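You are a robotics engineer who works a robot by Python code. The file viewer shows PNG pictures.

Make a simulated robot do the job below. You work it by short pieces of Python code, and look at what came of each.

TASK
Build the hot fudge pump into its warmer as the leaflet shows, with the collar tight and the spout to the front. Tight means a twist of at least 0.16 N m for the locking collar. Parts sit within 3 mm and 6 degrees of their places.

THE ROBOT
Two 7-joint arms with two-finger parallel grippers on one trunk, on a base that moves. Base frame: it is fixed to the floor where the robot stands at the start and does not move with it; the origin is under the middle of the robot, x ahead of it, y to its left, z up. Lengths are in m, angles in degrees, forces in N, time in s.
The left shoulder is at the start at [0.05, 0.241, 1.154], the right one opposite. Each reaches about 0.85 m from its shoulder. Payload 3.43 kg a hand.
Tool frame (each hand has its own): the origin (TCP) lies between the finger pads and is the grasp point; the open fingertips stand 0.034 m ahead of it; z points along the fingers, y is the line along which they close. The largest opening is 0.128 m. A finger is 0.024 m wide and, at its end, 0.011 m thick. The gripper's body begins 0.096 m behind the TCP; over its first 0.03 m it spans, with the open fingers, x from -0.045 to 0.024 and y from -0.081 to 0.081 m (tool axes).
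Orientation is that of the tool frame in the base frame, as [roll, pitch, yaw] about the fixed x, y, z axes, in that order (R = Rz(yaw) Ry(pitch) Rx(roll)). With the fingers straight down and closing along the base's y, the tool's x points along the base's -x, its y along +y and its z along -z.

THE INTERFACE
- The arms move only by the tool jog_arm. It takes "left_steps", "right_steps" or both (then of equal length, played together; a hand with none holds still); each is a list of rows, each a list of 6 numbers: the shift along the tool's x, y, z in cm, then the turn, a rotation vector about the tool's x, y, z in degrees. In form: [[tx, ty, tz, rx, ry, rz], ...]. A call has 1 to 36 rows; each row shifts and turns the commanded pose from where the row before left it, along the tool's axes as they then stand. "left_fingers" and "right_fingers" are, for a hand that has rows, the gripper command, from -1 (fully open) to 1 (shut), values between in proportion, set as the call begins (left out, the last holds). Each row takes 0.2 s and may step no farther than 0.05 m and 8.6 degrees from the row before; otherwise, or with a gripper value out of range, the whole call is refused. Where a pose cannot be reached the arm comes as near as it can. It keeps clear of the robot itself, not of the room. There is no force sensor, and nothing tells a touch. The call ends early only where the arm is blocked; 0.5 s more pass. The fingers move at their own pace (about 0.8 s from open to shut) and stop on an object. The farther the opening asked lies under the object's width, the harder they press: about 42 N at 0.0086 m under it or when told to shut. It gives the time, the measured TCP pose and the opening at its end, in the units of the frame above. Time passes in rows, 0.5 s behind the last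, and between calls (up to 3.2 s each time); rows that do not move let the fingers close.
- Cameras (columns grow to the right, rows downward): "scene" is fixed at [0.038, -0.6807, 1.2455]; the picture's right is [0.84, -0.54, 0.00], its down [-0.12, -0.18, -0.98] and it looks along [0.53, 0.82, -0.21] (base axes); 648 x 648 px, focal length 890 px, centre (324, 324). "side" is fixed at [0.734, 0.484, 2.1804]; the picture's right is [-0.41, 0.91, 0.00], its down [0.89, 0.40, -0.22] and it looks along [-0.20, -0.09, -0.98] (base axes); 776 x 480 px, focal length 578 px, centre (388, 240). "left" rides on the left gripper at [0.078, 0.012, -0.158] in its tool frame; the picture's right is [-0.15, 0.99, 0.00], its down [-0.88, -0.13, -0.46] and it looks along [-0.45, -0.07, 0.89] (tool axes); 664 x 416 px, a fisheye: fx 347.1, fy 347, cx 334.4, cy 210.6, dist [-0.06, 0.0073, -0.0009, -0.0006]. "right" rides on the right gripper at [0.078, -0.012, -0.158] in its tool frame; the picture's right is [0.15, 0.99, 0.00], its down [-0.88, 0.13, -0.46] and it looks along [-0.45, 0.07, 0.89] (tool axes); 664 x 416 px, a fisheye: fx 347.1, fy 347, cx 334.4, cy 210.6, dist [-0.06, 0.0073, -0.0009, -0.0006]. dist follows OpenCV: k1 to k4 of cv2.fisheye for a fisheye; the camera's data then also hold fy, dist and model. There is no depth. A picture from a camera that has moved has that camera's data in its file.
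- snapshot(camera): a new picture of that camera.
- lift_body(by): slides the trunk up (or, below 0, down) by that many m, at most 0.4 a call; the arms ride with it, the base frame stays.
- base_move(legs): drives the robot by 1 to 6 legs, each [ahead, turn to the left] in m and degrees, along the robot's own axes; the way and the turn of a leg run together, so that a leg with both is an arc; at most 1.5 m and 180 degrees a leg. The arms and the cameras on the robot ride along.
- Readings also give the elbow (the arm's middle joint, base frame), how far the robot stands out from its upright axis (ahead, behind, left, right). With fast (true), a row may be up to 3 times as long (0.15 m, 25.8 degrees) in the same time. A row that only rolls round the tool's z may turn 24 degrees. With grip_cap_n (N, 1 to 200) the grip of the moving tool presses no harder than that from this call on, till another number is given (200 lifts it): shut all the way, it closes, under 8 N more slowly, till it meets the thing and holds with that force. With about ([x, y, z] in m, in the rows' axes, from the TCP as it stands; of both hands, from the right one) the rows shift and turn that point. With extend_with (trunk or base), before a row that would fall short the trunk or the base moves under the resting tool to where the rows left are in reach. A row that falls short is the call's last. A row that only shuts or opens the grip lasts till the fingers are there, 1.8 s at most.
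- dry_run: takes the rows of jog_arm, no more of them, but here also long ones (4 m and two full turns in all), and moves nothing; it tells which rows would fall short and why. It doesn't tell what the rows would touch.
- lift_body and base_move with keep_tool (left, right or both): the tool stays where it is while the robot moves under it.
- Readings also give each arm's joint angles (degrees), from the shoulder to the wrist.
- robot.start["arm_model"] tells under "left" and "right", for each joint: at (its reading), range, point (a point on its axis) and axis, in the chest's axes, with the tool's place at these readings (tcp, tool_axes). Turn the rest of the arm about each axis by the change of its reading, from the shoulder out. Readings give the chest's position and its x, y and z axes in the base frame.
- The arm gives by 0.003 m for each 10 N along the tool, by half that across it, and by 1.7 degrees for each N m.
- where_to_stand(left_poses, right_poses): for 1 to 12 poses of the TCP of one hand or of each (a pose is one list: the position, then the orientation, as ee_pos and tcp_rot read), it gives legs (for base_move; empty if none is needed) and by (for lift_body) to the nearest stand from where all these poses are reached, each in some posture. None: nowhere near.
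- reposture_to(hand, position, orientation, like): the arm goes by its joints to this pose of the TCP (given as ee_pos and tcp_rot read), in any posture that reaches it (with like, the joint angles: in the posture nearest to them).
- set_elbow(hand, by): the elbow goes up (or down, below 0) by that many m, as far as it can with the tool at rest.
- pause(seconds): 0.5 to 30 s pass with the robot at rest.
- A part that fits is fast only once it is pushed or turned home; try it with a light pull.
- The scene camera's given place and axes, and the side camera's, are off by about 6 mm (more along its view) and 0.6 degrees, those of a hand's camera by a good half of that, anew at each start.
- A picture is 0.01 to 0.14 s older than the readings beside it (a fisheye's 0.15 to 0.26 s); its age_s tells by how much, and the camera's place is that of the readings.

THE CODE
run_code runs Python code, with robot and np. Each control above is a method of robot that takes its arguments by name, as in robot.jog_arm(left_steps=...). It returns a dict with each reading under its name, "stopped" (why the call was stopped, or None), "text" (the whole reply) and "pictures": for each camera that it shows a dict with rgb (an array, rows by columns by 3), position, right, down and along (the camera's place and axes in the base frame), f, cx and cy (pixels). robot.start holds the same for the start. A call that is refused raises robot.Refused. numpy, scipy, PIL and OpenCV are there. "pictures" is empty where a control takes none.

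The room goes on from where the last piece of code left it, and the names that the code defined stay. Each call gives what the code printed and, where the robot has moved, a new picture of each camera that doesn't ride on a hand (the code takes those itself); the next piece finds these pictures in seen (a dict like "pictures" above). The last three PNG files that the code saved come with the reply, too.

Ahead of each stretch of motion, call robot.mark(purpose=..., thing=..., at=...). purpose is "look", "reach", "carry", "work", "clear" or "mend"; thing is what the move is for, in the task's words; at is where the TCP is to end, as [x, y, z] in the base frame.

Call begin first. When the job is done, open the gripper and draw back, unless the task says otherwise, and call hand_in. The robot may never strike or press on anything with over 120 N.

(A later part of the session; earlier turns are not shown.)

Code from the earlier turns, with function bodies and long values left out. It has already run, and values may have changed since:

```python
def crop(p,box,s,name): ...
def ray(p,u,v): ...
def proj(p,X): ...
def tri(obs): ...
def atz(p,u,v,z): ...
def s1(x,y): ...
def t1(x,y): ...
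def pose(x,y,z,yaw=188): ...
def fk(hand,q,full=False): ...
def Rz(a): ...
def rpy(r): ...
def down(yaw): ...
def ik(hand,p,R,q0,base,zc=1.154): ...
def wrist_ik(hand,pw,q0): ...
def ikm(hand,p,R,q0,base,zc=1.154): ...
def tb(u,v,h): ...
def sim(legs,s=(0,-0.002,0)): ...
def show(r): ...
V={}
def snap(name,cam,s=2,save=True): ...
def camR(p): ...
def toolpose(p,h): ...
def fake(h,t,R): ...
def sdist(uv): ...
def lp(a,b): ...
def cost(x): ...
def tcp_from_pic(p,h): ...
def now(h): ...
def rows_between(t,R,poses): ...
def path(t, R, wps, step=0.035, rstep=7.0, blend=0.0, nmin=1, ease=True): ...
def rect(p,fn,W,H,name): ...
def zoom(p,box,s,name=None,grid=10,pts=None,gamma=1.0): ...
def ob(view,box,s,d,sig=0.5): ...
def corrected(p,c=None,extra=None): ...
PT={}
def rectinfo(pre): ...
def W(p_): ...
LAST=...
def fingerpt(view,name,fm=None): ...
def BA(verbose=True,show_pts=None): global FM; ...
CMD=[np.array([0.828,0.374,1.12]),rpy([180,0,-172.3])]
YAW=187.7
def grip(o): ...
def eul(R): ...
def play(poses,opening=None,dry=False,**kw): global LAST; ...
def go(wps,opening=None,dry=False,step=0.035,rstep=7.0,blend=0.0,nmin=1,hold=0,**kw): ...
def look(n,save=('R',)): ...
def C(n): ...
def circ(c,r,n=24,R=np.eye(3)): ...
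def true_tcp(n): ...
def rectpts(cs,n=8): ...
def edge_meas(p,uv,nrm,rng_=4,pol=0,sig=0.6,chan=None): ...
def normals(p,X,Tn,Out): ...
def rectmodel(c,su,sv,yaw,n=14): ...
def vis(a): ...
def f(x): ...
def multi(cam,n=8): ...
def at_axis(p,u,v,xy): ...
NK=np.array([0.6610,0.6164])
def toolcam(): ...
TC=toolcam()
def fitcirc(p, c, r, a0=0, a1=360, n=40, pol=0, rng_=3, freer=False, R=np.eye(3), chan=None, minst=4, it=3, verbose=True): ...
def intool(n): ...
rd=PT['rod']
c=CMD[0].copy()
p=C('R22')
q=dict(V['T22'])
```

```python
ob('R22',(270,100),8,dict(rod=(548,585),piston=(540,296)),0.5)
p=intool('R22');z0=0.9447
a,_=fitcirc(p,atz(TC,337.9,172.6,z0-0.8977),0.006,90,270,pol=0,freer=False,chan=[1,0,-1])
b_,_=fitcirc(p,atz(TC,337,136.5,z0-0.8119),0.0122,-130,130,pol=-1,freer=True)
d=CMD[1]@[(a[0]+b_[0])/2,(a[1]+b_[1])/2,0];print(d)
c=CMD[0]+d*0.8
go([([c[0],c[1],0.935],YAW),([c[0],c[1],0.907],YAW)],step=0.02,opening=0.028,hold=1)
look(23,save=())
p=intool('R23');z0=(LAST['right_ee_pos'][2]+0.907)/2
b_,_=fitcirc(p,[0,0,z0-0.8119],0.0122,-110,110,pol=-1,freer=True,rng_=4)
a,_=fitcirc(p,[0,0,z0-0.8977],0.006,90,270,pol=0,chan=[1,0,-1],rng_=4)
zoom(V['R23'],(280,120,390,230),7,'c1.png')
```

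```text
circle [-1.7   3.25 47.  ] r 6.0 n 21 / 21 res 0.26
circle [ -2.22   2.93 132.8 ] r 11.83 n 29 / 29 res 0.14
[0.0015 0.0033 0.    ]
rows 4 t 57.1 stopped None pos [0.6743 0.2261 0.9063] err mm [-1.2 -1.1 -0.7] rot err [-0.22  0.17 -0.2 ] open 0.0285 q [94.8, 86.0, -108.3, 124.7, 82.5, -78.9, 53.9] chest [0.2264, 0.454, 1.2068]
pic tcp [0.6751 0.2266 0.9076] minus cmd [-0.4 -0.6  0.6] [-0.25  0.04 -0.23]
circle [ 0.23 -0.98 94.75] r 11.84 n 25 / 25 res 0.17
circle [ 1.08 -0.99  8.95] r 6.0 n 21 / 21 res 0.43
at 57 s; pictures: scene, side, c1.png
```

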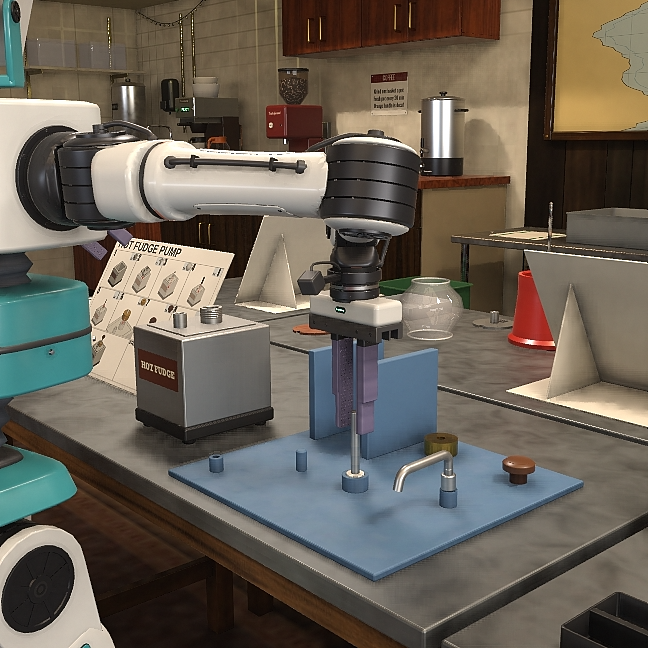

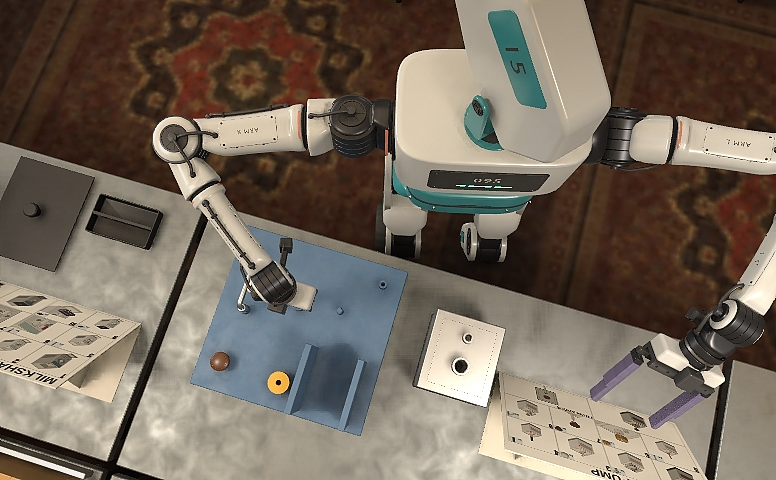

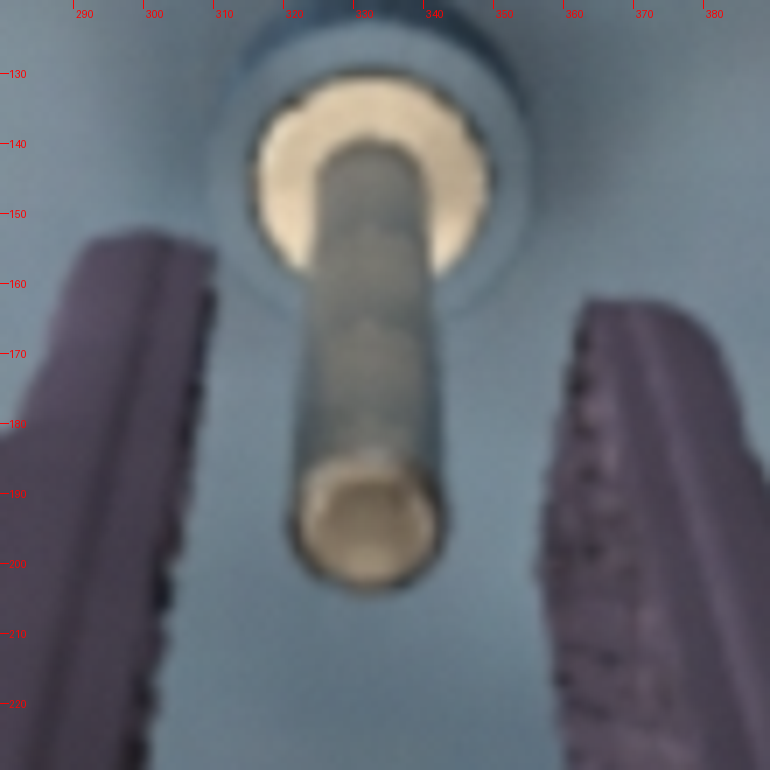

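```python
c=CMD[0]+CMD[1]@[0.0003,-0.0008,0]
play([(c,CMD[1])]*6,opening=0.0,grip_cap_n=25)
look(24,save=())
p=intool('R24')
b24,_=fitcirc(p,[0,0,z0-0.8119],0.0119,-100,100,pol=-1,freer=True,rng_=4)
a24,_=fitcirc(p,[0,0,z0-0.8977],0.006,120,240,pol=0,chan=[1,0,-1],rng_=4)
zoom(V['R24'],(280,120,390,230),7,'c1.png')
```

```text
rows 6 t 59.4 stopped None pos [0.6753 0.2265 0.9086] err mm [-0.   0.1  1.6] rot err [-0.22  0.17 -0.2 ] open 0.0111 q [94.9, 86.2, -108.1, 124.8, 82.6, -79.1, 53.7] chest [0.2263, 0.454, 1.2068]
pic tcp [0.6739 0.2266 0.9081] minus cmd [-1.5  0.2  1.1] [-0.17  0.08 -0.21]
circle [-0.22 -0.48 94.75] r 11.88 n 23 / 23 res 0.12
circle [0.77 0.39 8.95] r 6.0 n 14 / 14 res 0.23
at 59 s; pictures: scene, side, c1.png
```

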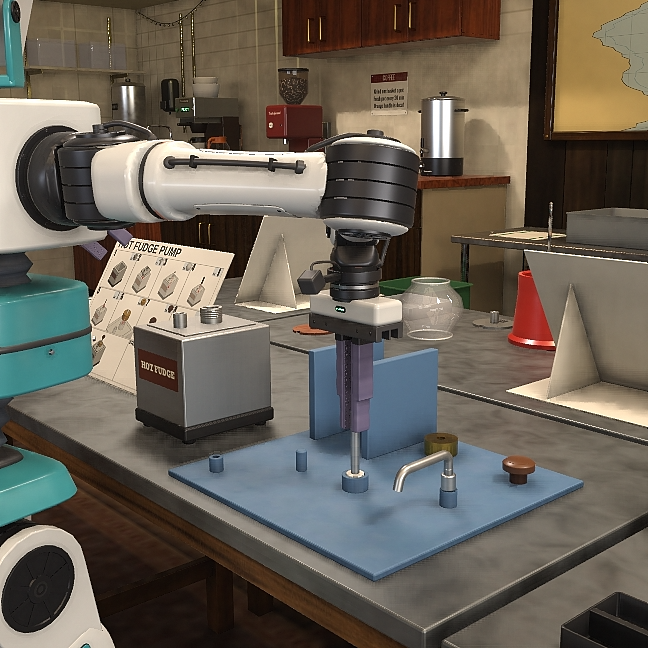

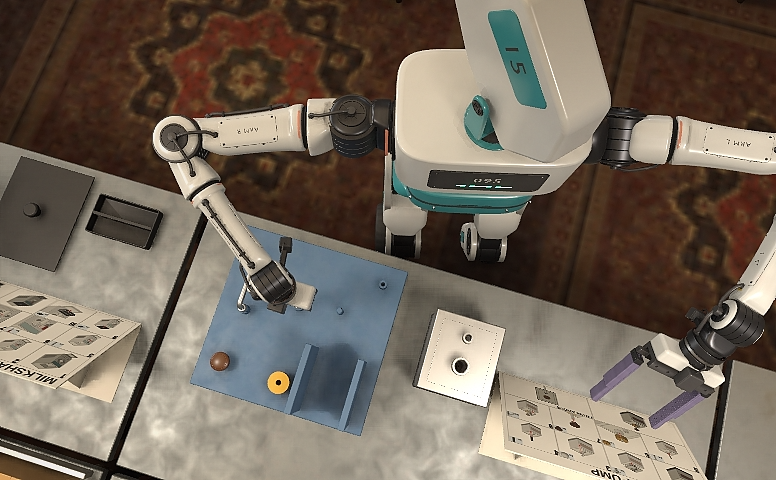

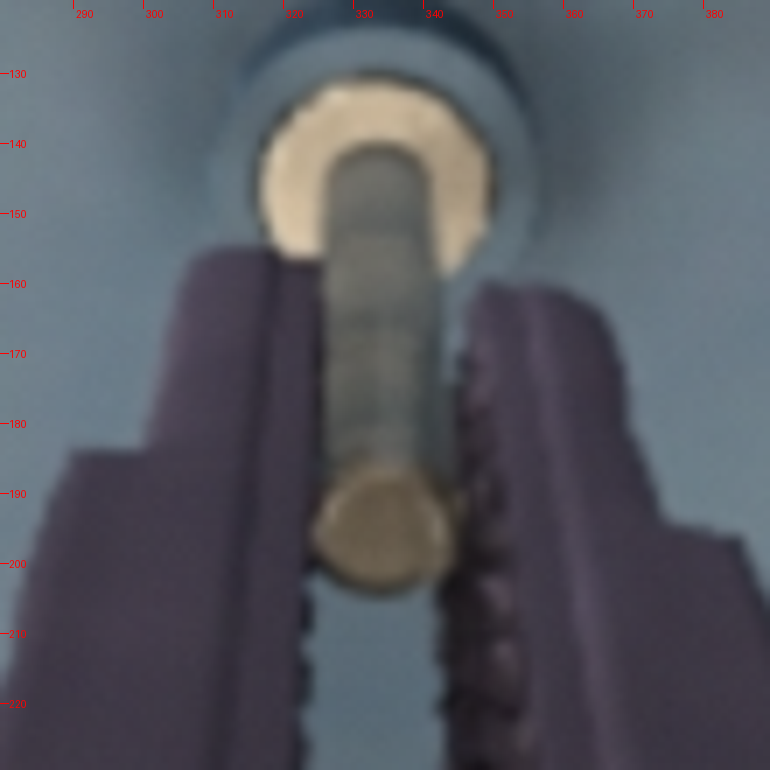

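```python
c=CMD[0].copy()
robot.mark(purpose='carry',thing='plunger',at=[0.661,0.6164,1.05])
go([([c[0],c[1],1.0],YAW),([0.668,0.42,1.125],YAW),([NK[0],NK[1],1.125],YAW),([NK[0],NK[1],1.103],YAW)],blend=0.025,hold=1)
look(25,save=())
p=C('R25')
zoom(p,(290,30,390,230),7,'c1.png',pts=proj(p,np.vstack([circ([*NK,0.978],0.018),circ(PT['outlet2'],0.007)])))
zoom(V['S25'],(165,225,255,335),10,'c2.png')
zoom(V['L25'],(30,60,130,190),9,'c3.png')
```

```text
rows 18 t 63.3 stopped None pos [0.659  0.6158 1.1041] err mm [-2.  -0.6  1.1] rot err [-0.13  0.18 -0.1 ] open 0.011 q [111.1, 11.6, -95.0, 80.9, 110.6, -92.8, 83.4] chest [0.2261, 0.4555, 1.2098]
pic tcp [0.6593 0.6162 1.103 ] minus cmd [-1.7 -0.2 -0. ] [-0.07  0.06 -0.18]
at 63 s; pictures: scene, side, c1.png, c2.png, c3.png
```

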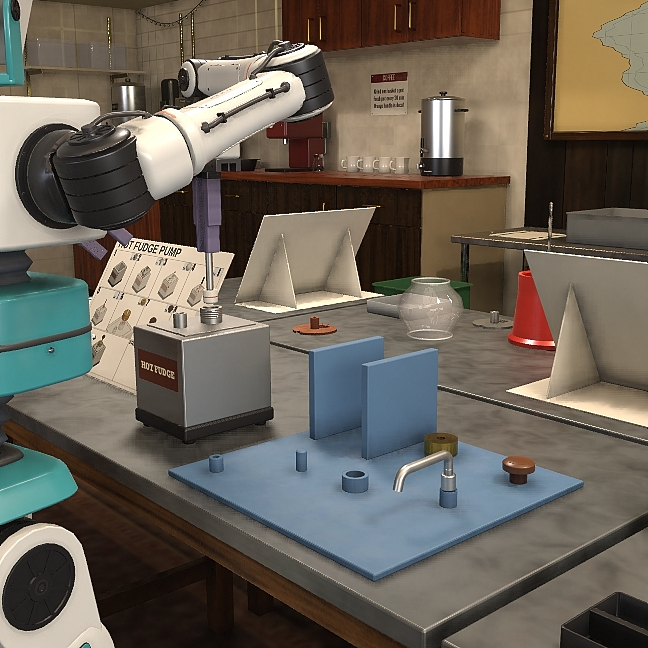

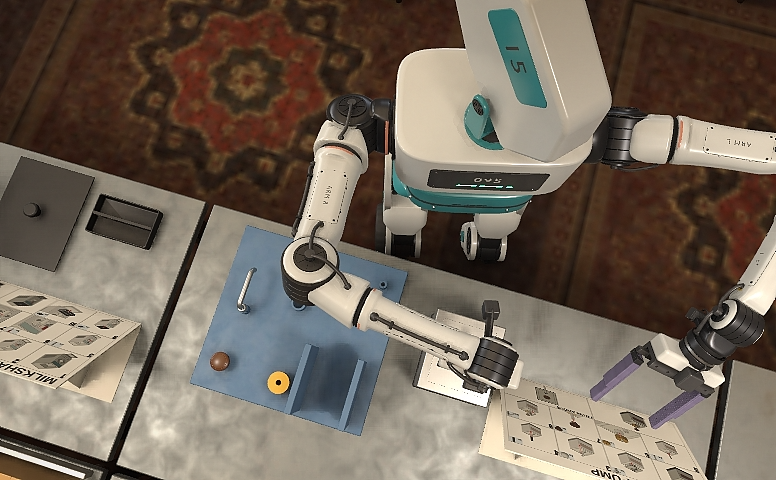

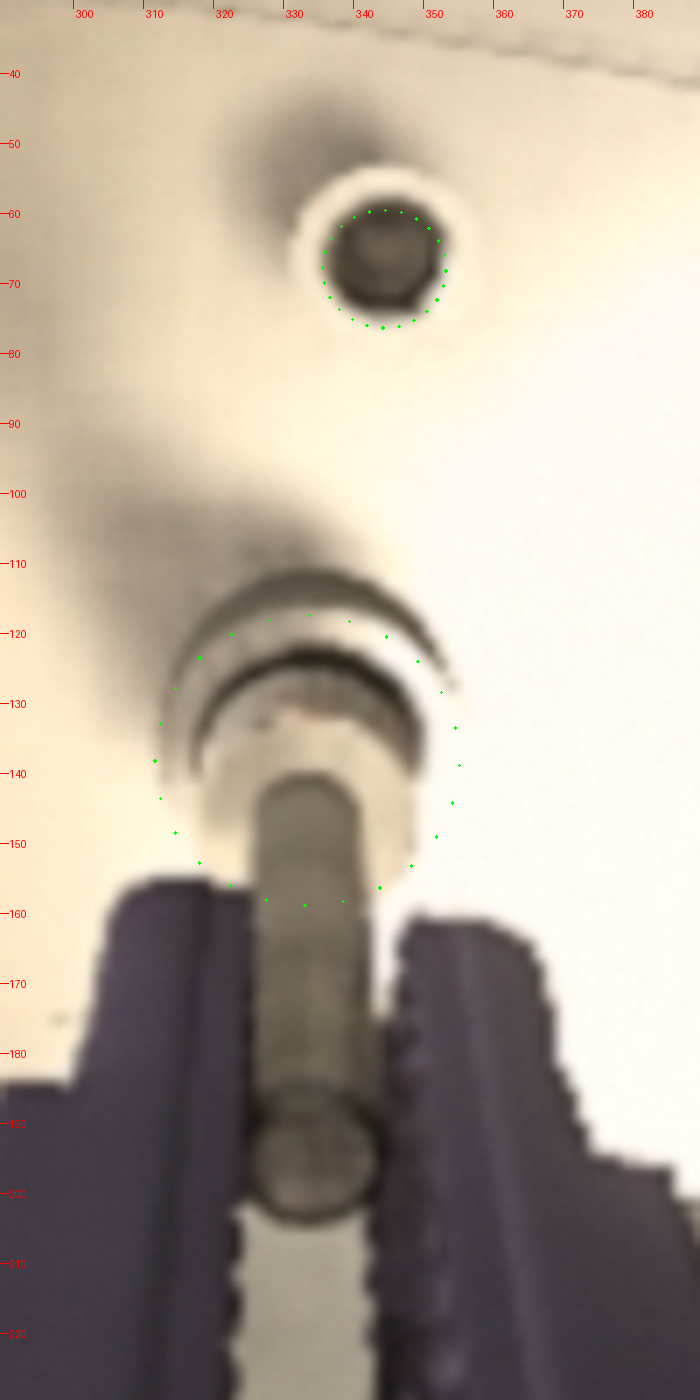

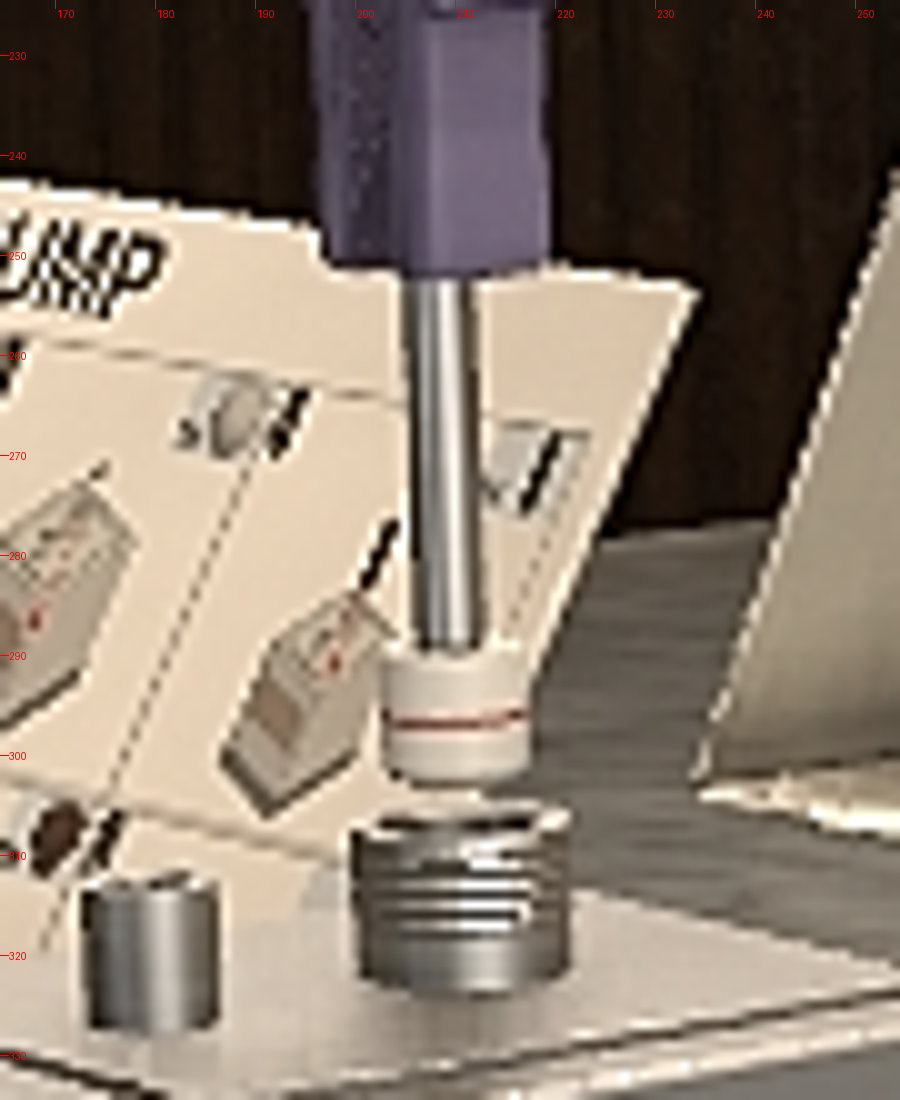

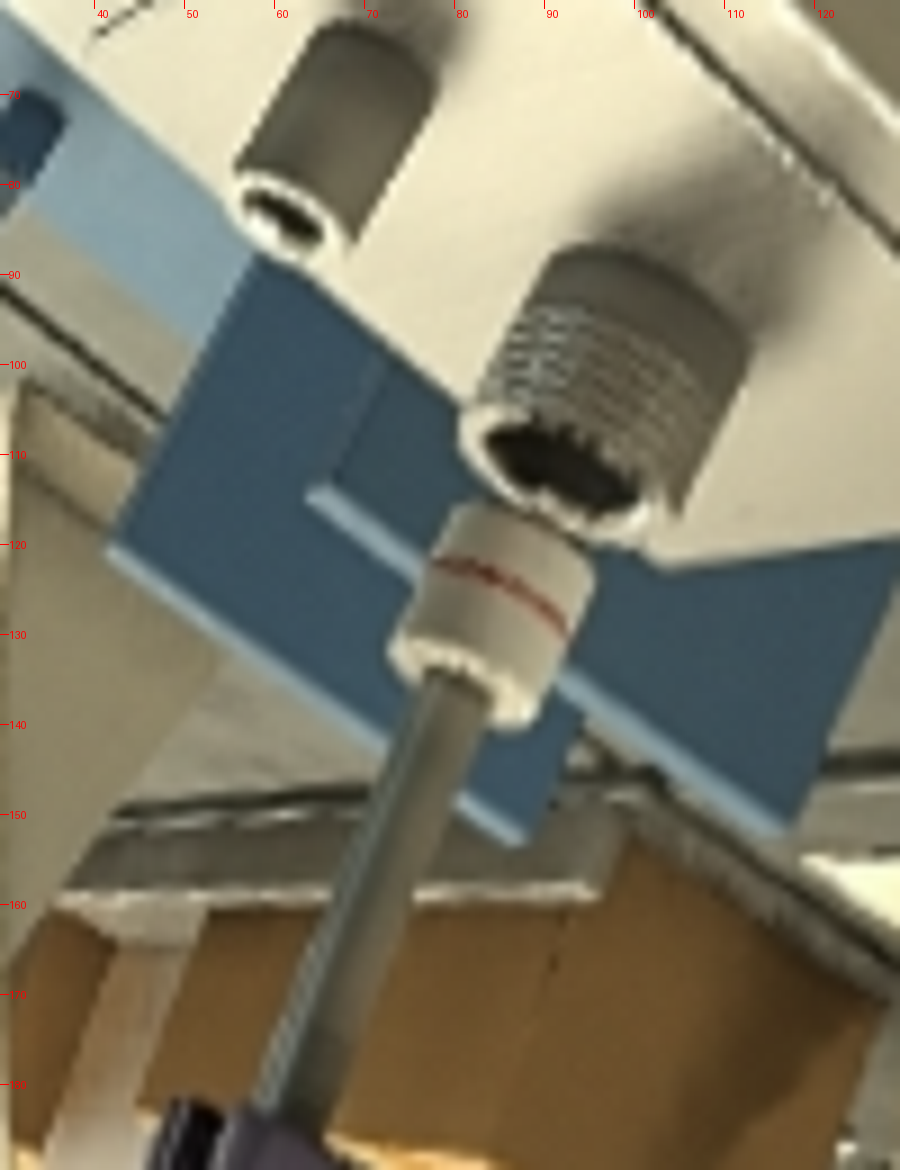

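```python
p=intool('R25');zn=1.1034-0.978
cb,_=fitcirc(p,[0.0005,0,zn],0.0133,-80,80,pol=1,rng_=2)
co,_=fitcirc(p,[0.0605,0,zn+0.0015],0.007,pol=1)
cr,_=fitcirc(p,[-0.0002,-0.0003,0.0952],0.006,-80,80,pol=1,rng_=2)
cr0,_=fitcirc(intool('R24'),[-0.0002,-0.0003,0.0952],0.006,-80,80,pol=1,rng_=2)
ct,_=fitcirc(p,[0.0008,0.0003,0.0094],0.006,120,240,pol=1,rng_=2)
```

```text
circle [ -0.58   0.46 125.4 ] r 13.3 n 18 / 18 res 0.24
circle [ 59.52   0.04 126.9 ] r 7.0 n 41 / 41 res 0.28
circle [-0.64 -0.17 95.2 ] r 6.0 n 18 / 18 res 0.07
circle [-0.55 -0.07 95.2 ] r 6.0 n 18 / 18 res 0.08
circle [0.05 0.   9.4 ] r 6.0 n 13 / 14 res 0.14
at 63 s; pictures: none, as the robot has not moved
```

```python
c=CMD[0]+CMD[1]@[0.0,0.0005,0]
go([([c[0],c[1],1.099],YAW),([c[0],c[1],1.080],YAW)],step=0.006,hold=1)
look(26,save=())
p=intool('R26')
co,_=fitcirc(p,[0.0595,0,1.08-0.9765],0.007,pol=1)
ct,_=fitcirc(p,[0.0008,0.0003,0.0094],0.006,120,240,pol=1,rng_=2)
zoom(V['S26'],(165,235,255,335),7,'c2.png')
```

```text
rows 6 t 64.7 stopped None pos [0.6602 0.6159 1.0791] err mm [-0.7 -1.  -0.9] rot err [-0. -0. -0.] open 0.011 q [108.9, 12.0, -96.0, 82.6, 108.6, -90.6, 84.1] chest [0.2262, 0.4556, 1.2098]
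pic tcp [0.6608 0.6162 1.0804] minus cmd [-0.2 -0.7  0.4] [-0.02  0.12 -0.16]
circle [ 59.67  -0.32 103.5 ] r 7.0 n 41 / 41 res 0.24
circle [0.04 0.1  9.4 ] r 6.0 n 13 / 14 res 0.27
at 65 s; pictures: scene, side, c2.png
```

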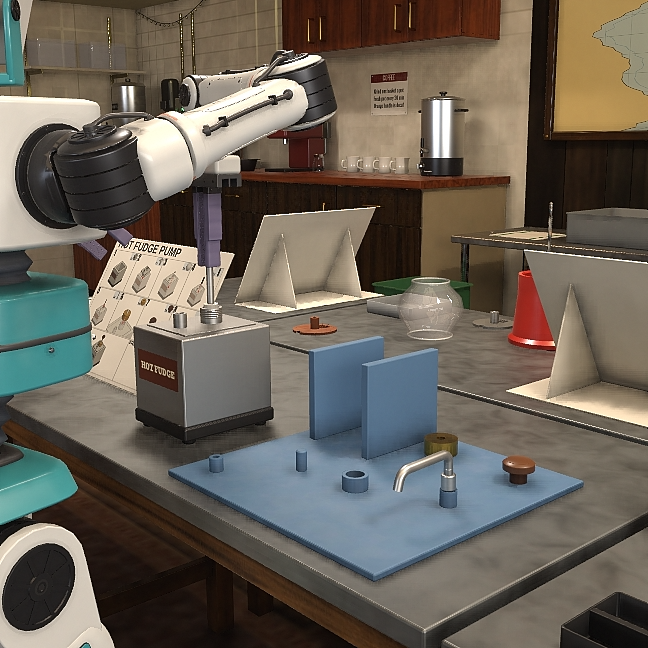

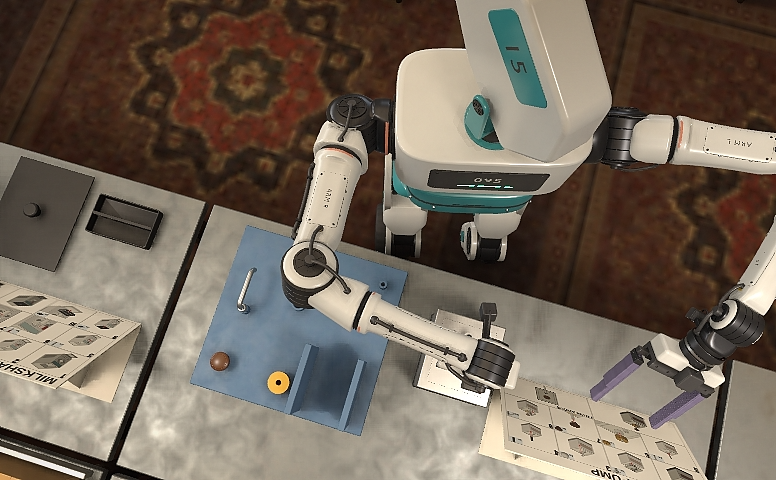

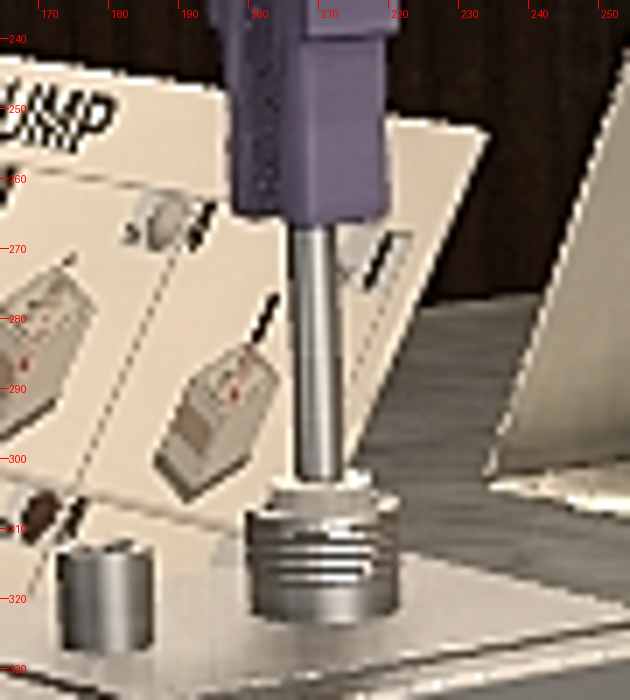

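```python
c=CMD[0].copy()
go([([c[0],c[1],1.047],YAW)],step=0.009,hold=1)
look(27,save=())
ct,_=fitcirc(intool('R27'),[0.0008,0.0003,0.0094],0.006,120,240,pol=1,rng_=2)
play([(CMD[0],CMD[1])]*4,opening=0.04)
look(28,save=())
zoom(V['R28'],(280,120,390,230),7,'c1.png')
zoom(V['S28'],(165,245,255,335),9,'c2.png')
zoom(V['L28'],(30,60,130,190),8,'c3.png')
```

```text
rows 6 t 65.9 stopped None pos [0.6596 0.6158 1.0479] err mm [-1.3 -1.1  0.9] rot err [ 0.01 -0.1  -0.1 ] open 0.011 q [106.5, 12.4, -98.5, 84.6, 106.5, -86.9, 85.0] chest [0.2266, 0.4543, 1.2098]
pic tcp [0.6612 0.6173 1.0468] minus cmd [ 0.3  0.4 -0.2] [-0.07  0.08 -0.1 ]
circle [ 0.13 -0.02  9.4 ] r 6.0 n 13 / 14 res 0.21
rows 4 t 67.7 stopped None pos [0.6602 0.6162 1.0465] err mm [-0.7 -0.7 -0.5] rot err [ 0.01 -0.1  -0.1 ] open 0.0397 q [106.4, 12.4, -98.6, 84.7, 106.5, -86.8, 85.1] chest [0.2266, 0.4543, 1.2098]
pic tcp [0.661  0.6159 1.0456] minus cmd [ 0.  -1.  -1.4] [-0.09  0.05 -0.19]
at 68 s; pictures: scene, side, c1.png, c2.png, c3.png
```

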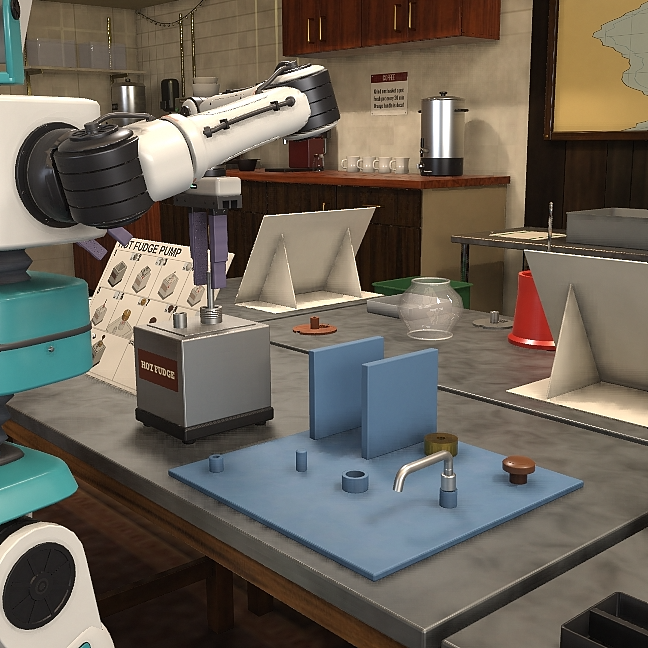

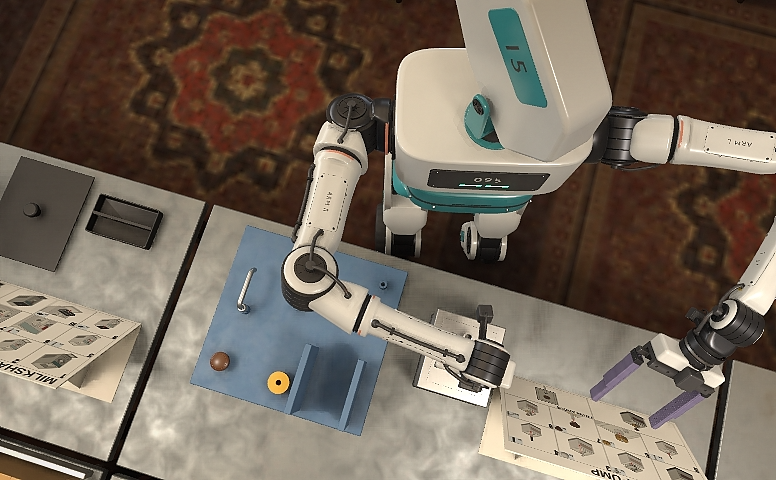

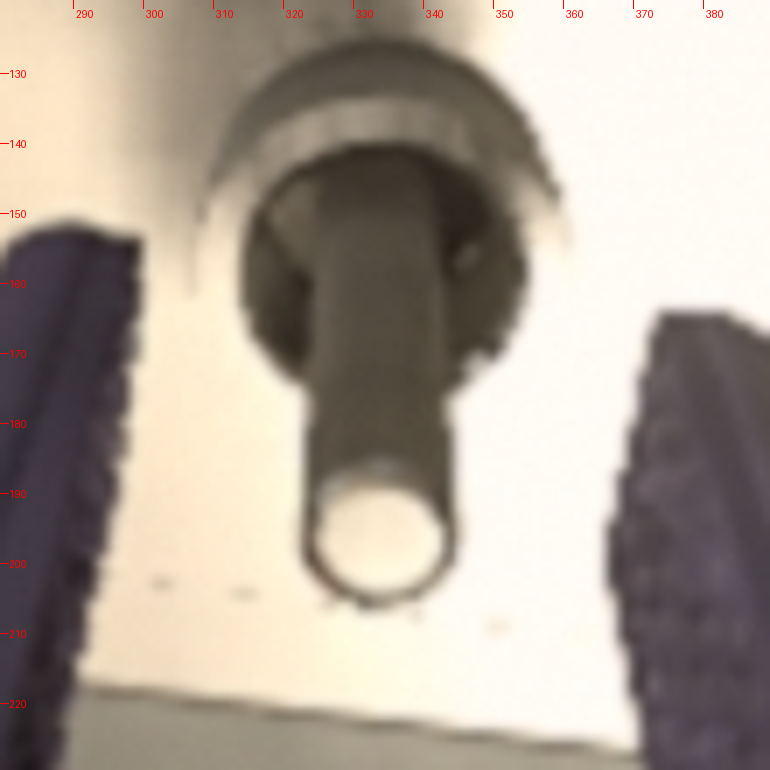

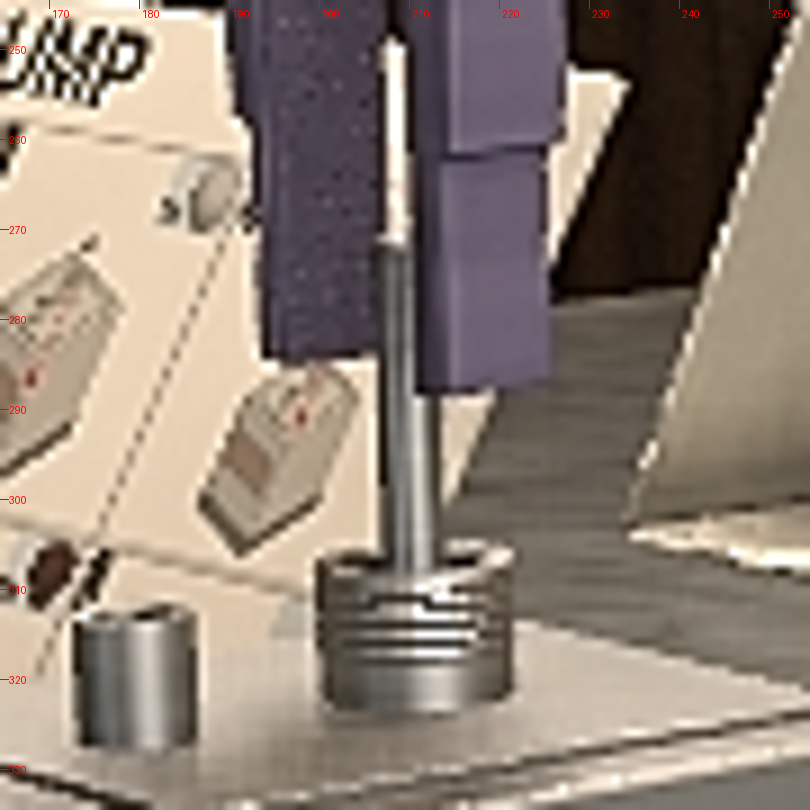

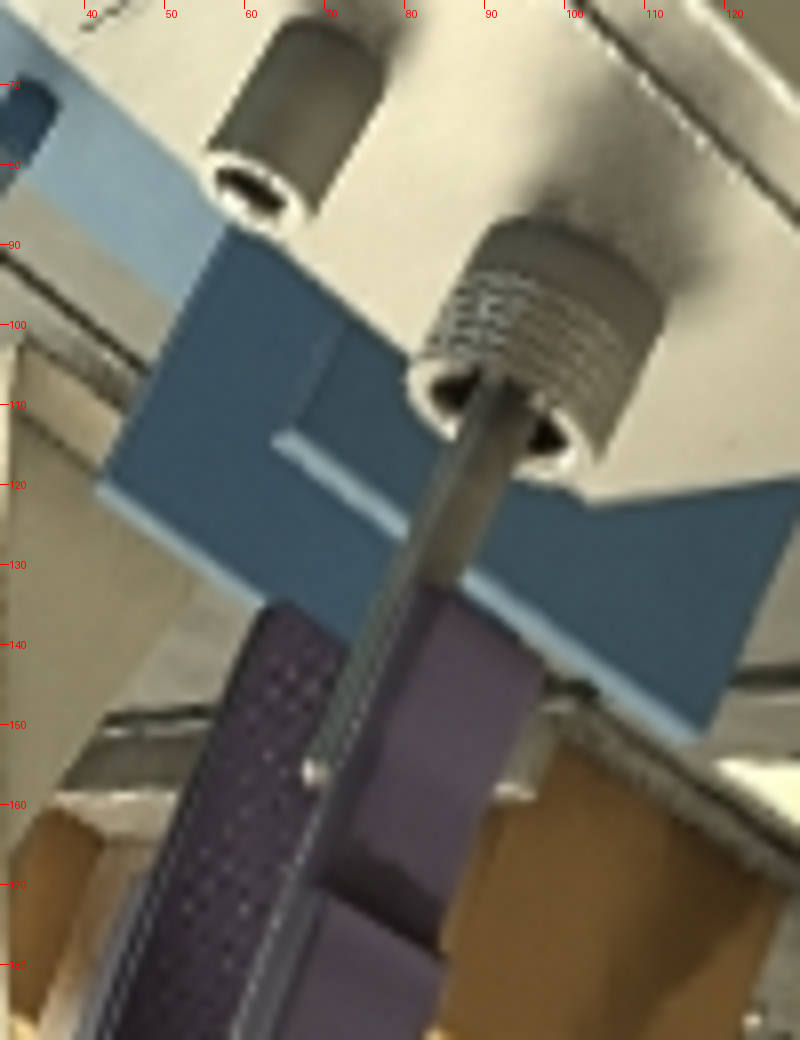

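```python
R78=Rz(7.7);co_=PT['collar']
for n,pp in (('R3',[(190+337/5-.5,58/5-.5)]),('R2',[(200+492/6-.5,20+59/6-.5),(200+405/6-.5,20+900/6-.5)]),('R4',[(190+203/4-.5,32/4-.5),(190+148/4-.5,950/4-.5)])):
    for u,v in pp: print(n,(R78.T@(atz(C(n),u,v,0.933)-co_)*1000).round(1))
c=CMD[0].copy();YC=277.7
wp_=[([c[0],c[1],1.095],YAW),([0.80,0.36,1.07],250),([co_[0],co_[1],1.0],YC),([co_[0],co_[1],0.875],YC)]
go(wp_+[([co_[0],co_[1],0.832],YC)],blend=0.025,dry=True,rstep=8)
```

```text
R3 [-101.1   50.1  118.6]
R2 [-100.7   50.5  118.6]
R2 [ 47.3  51.5 118.6]
R4 [-101.7   50.1  118.6]
R4 [ 46.2  50.5 118.6]
20 every row is in reach
at 68 s; pictures: scene, side
```

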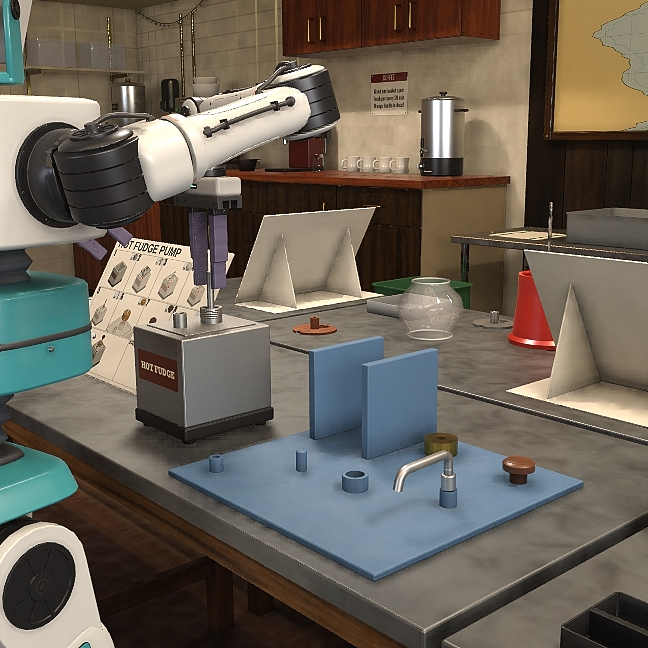

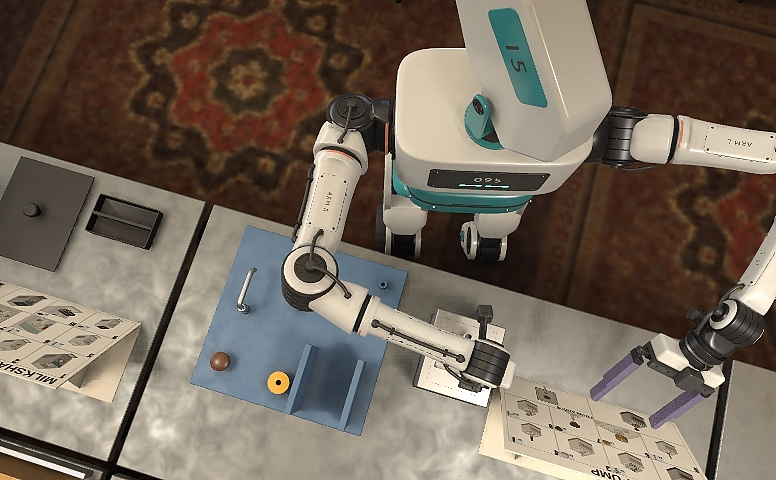

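```python
robot.mark(purpose='reach',thing='locking collar',at=[float(co_[0]),float(co_[1]),0.832])
wp_=[([c[0],c[1],1.095],YAW),([0.80,0.36,1.07],250),([co_[0],co_[1],1.0],YC),([co_[0],co_[1],0.875],YC)]
ps=path(CMD[0],CMD[1],[(np.array(w[0]),down(w[1])) for w in wp_],0.035,7.5,0.02);ps+=[ps[-1]]
print([ (a*1000).round().tolist() for a,_ in ps[:4]])
play(ps,opening=0.072)
look(29,save=('R',))
zoom(V['S29'],(350,290,540,480),6,'c2.png')
p=intool('R29');z0=0.875
cc,_=fitcirc(p,[0,0,z0-0.8144],0.0062,pol=1,freer=True,rng_=5)
cc2,_=fitcirc(p,cc,0.025,60,300,pol=-1,freer=True,rng_=3,chan=[1,0,-1])
```

```text
[[661.0, 617.0, 1064.0], [664.0, 611.0, 1090.0], [678.0, 586.0, 1092.0], [693.0, 557.0, 1089.0]]
rows 20 t 72.1 stopped None pos [0.8558 0.2642 0.877 ] err mm [-2.4 -0.2  2. ] rot err [ 0.03 -0.2   0.  ] open 0.0716 q [84.8, 57.4, -100.3, 77.4, 90.3, -75.0, -55.4] chest [0.2266, 0.4543, 1.2097]
pic tcp [0.8549 0.2644 0.8772] minus cmd [-3.3 -0.   2.2] [-0.12 -0.14 -0.02]
circle [ 1.11 -3.41 60.6 ] r 6.18 n 41 / 41 res 0.17
circle [ 0.94 -3.51 60.6 ] r 24.75 n 27 / 27 res 0.11
at 72 s; pictures: scene, side, R29.png, c2.png
```

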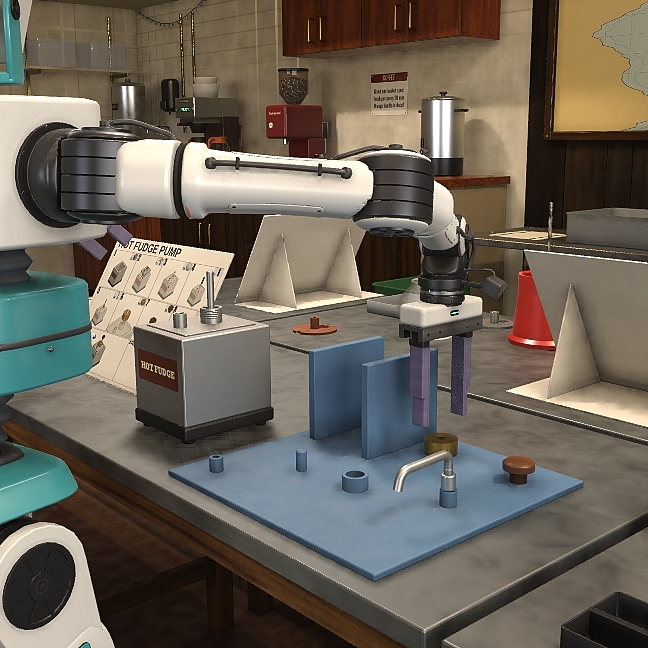

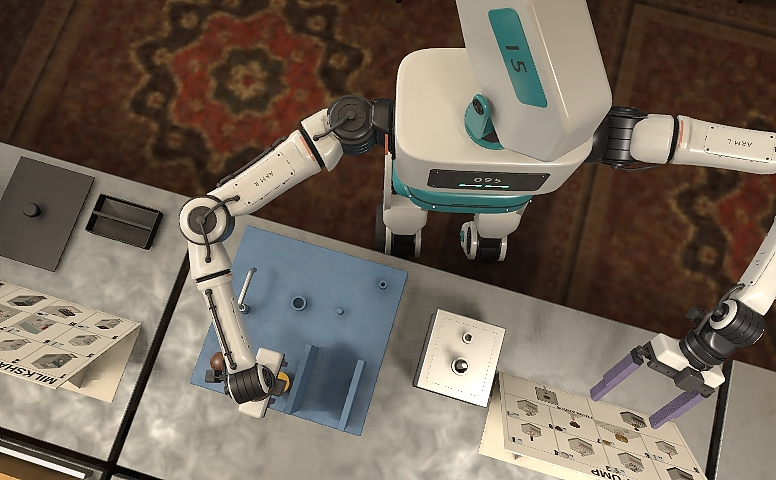

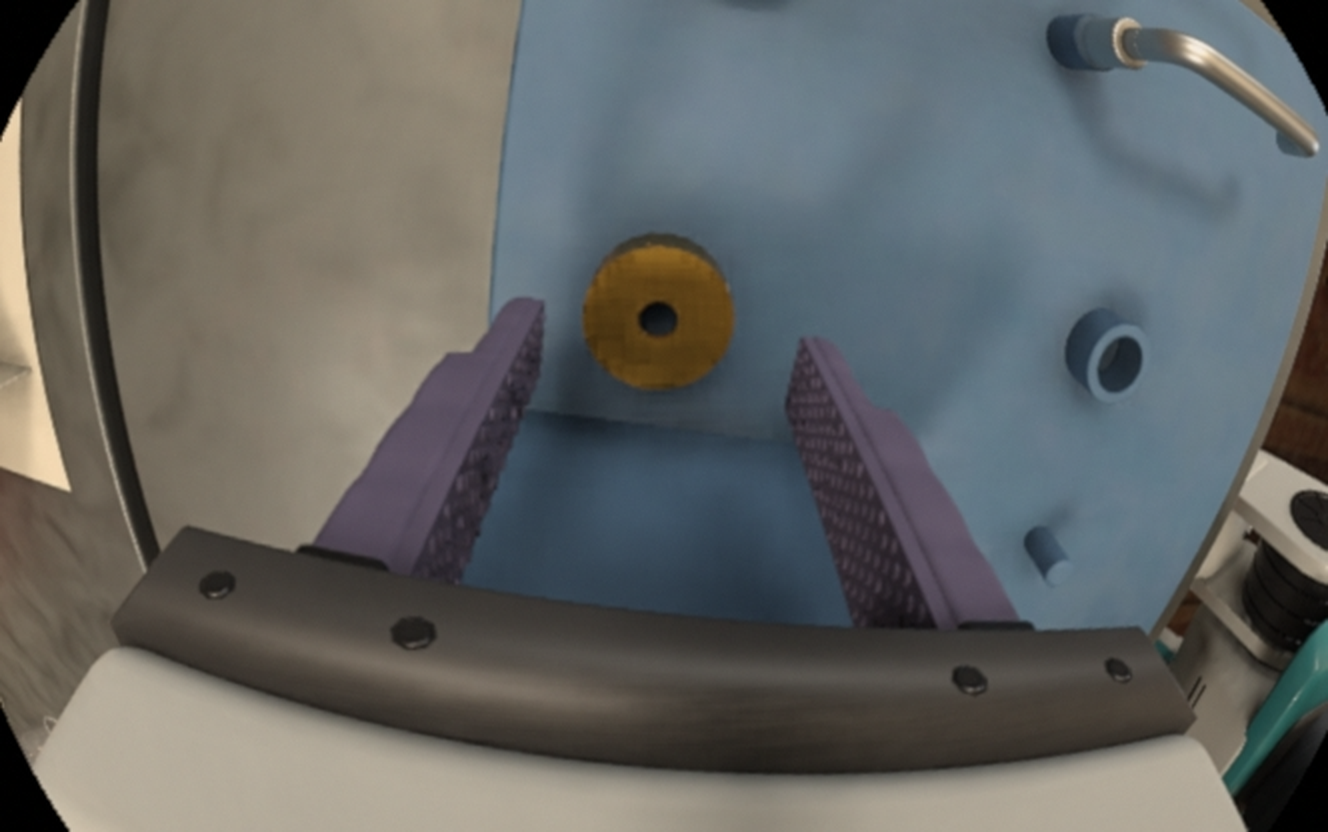

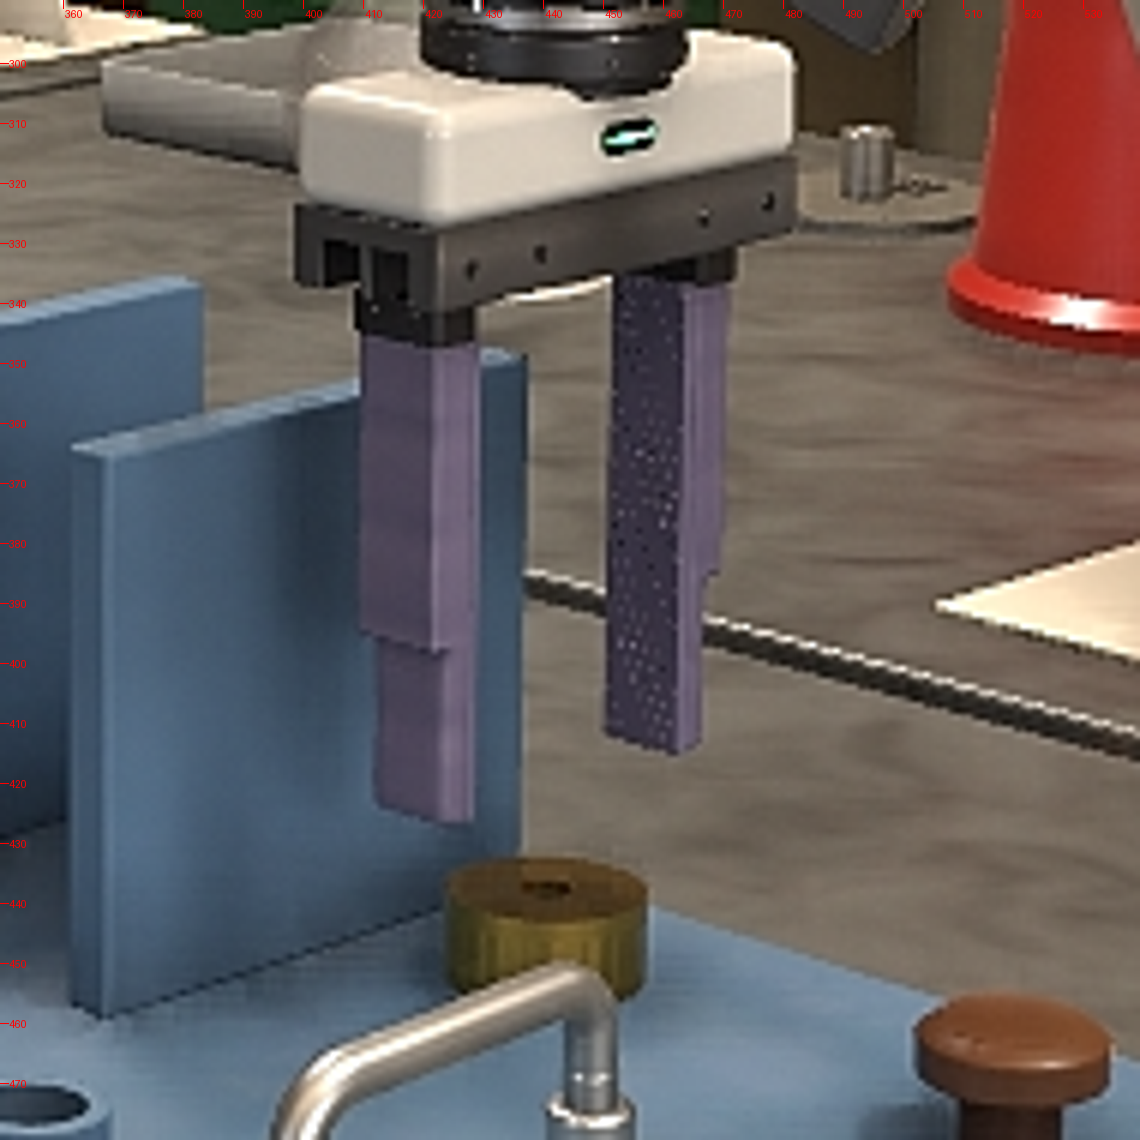

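```python
go([([0.8592,0.2644,0.86],YC),([0.8592,0.2644,0.8315],YC)],step=0.018,opening=0.064,hold=1)
look(30,save=())
p=intool('R30');z0=(LAST['right_ee_pos'][2]+tcp_from_pic(V['R30'],'right')[0][2])/2
cc,_=fitcirc(p,[0,0,z0-0.8144],0.0062,pol=1,freer=True,rng_=5)
cc2,_=fitcirc(p,cc,0.025,100,260,pol=-1,freer=True,rng_=3,chan=[1,0,-1])
zoom(V['R30'],(250,120,420,260),6,'c1.png')
zoom(V['S30'],(350,310,540,480),5,'c2.png')
```

```text
rows 5 t 73.7 stopped None pos [0.8576 0.2657 0.8323] err mm [-1.6  1.3  0.8] rot err [-0.01  0.1   0.  ] open 0.0689 q [81.7, 54.6, -103.5, 72.9, 91.4, -69.2, -57.2] chest [0.2272, 0.4535, 1.2068]
pic tcp [0.859  0.2647 0.8315] minus cmd [-0.2  0.3  0. ] [-0.01  0.03  0.01]
circle [-0.16 -0.83 17.5 ] r 6.22 n 33 / 41 res 0.39
circle [-0.48 -0.78 17.5 ] r 25.01 n 18 / 18 res 0.12
at 74 s; pictures: scene, side, c1.png, c2.png
```

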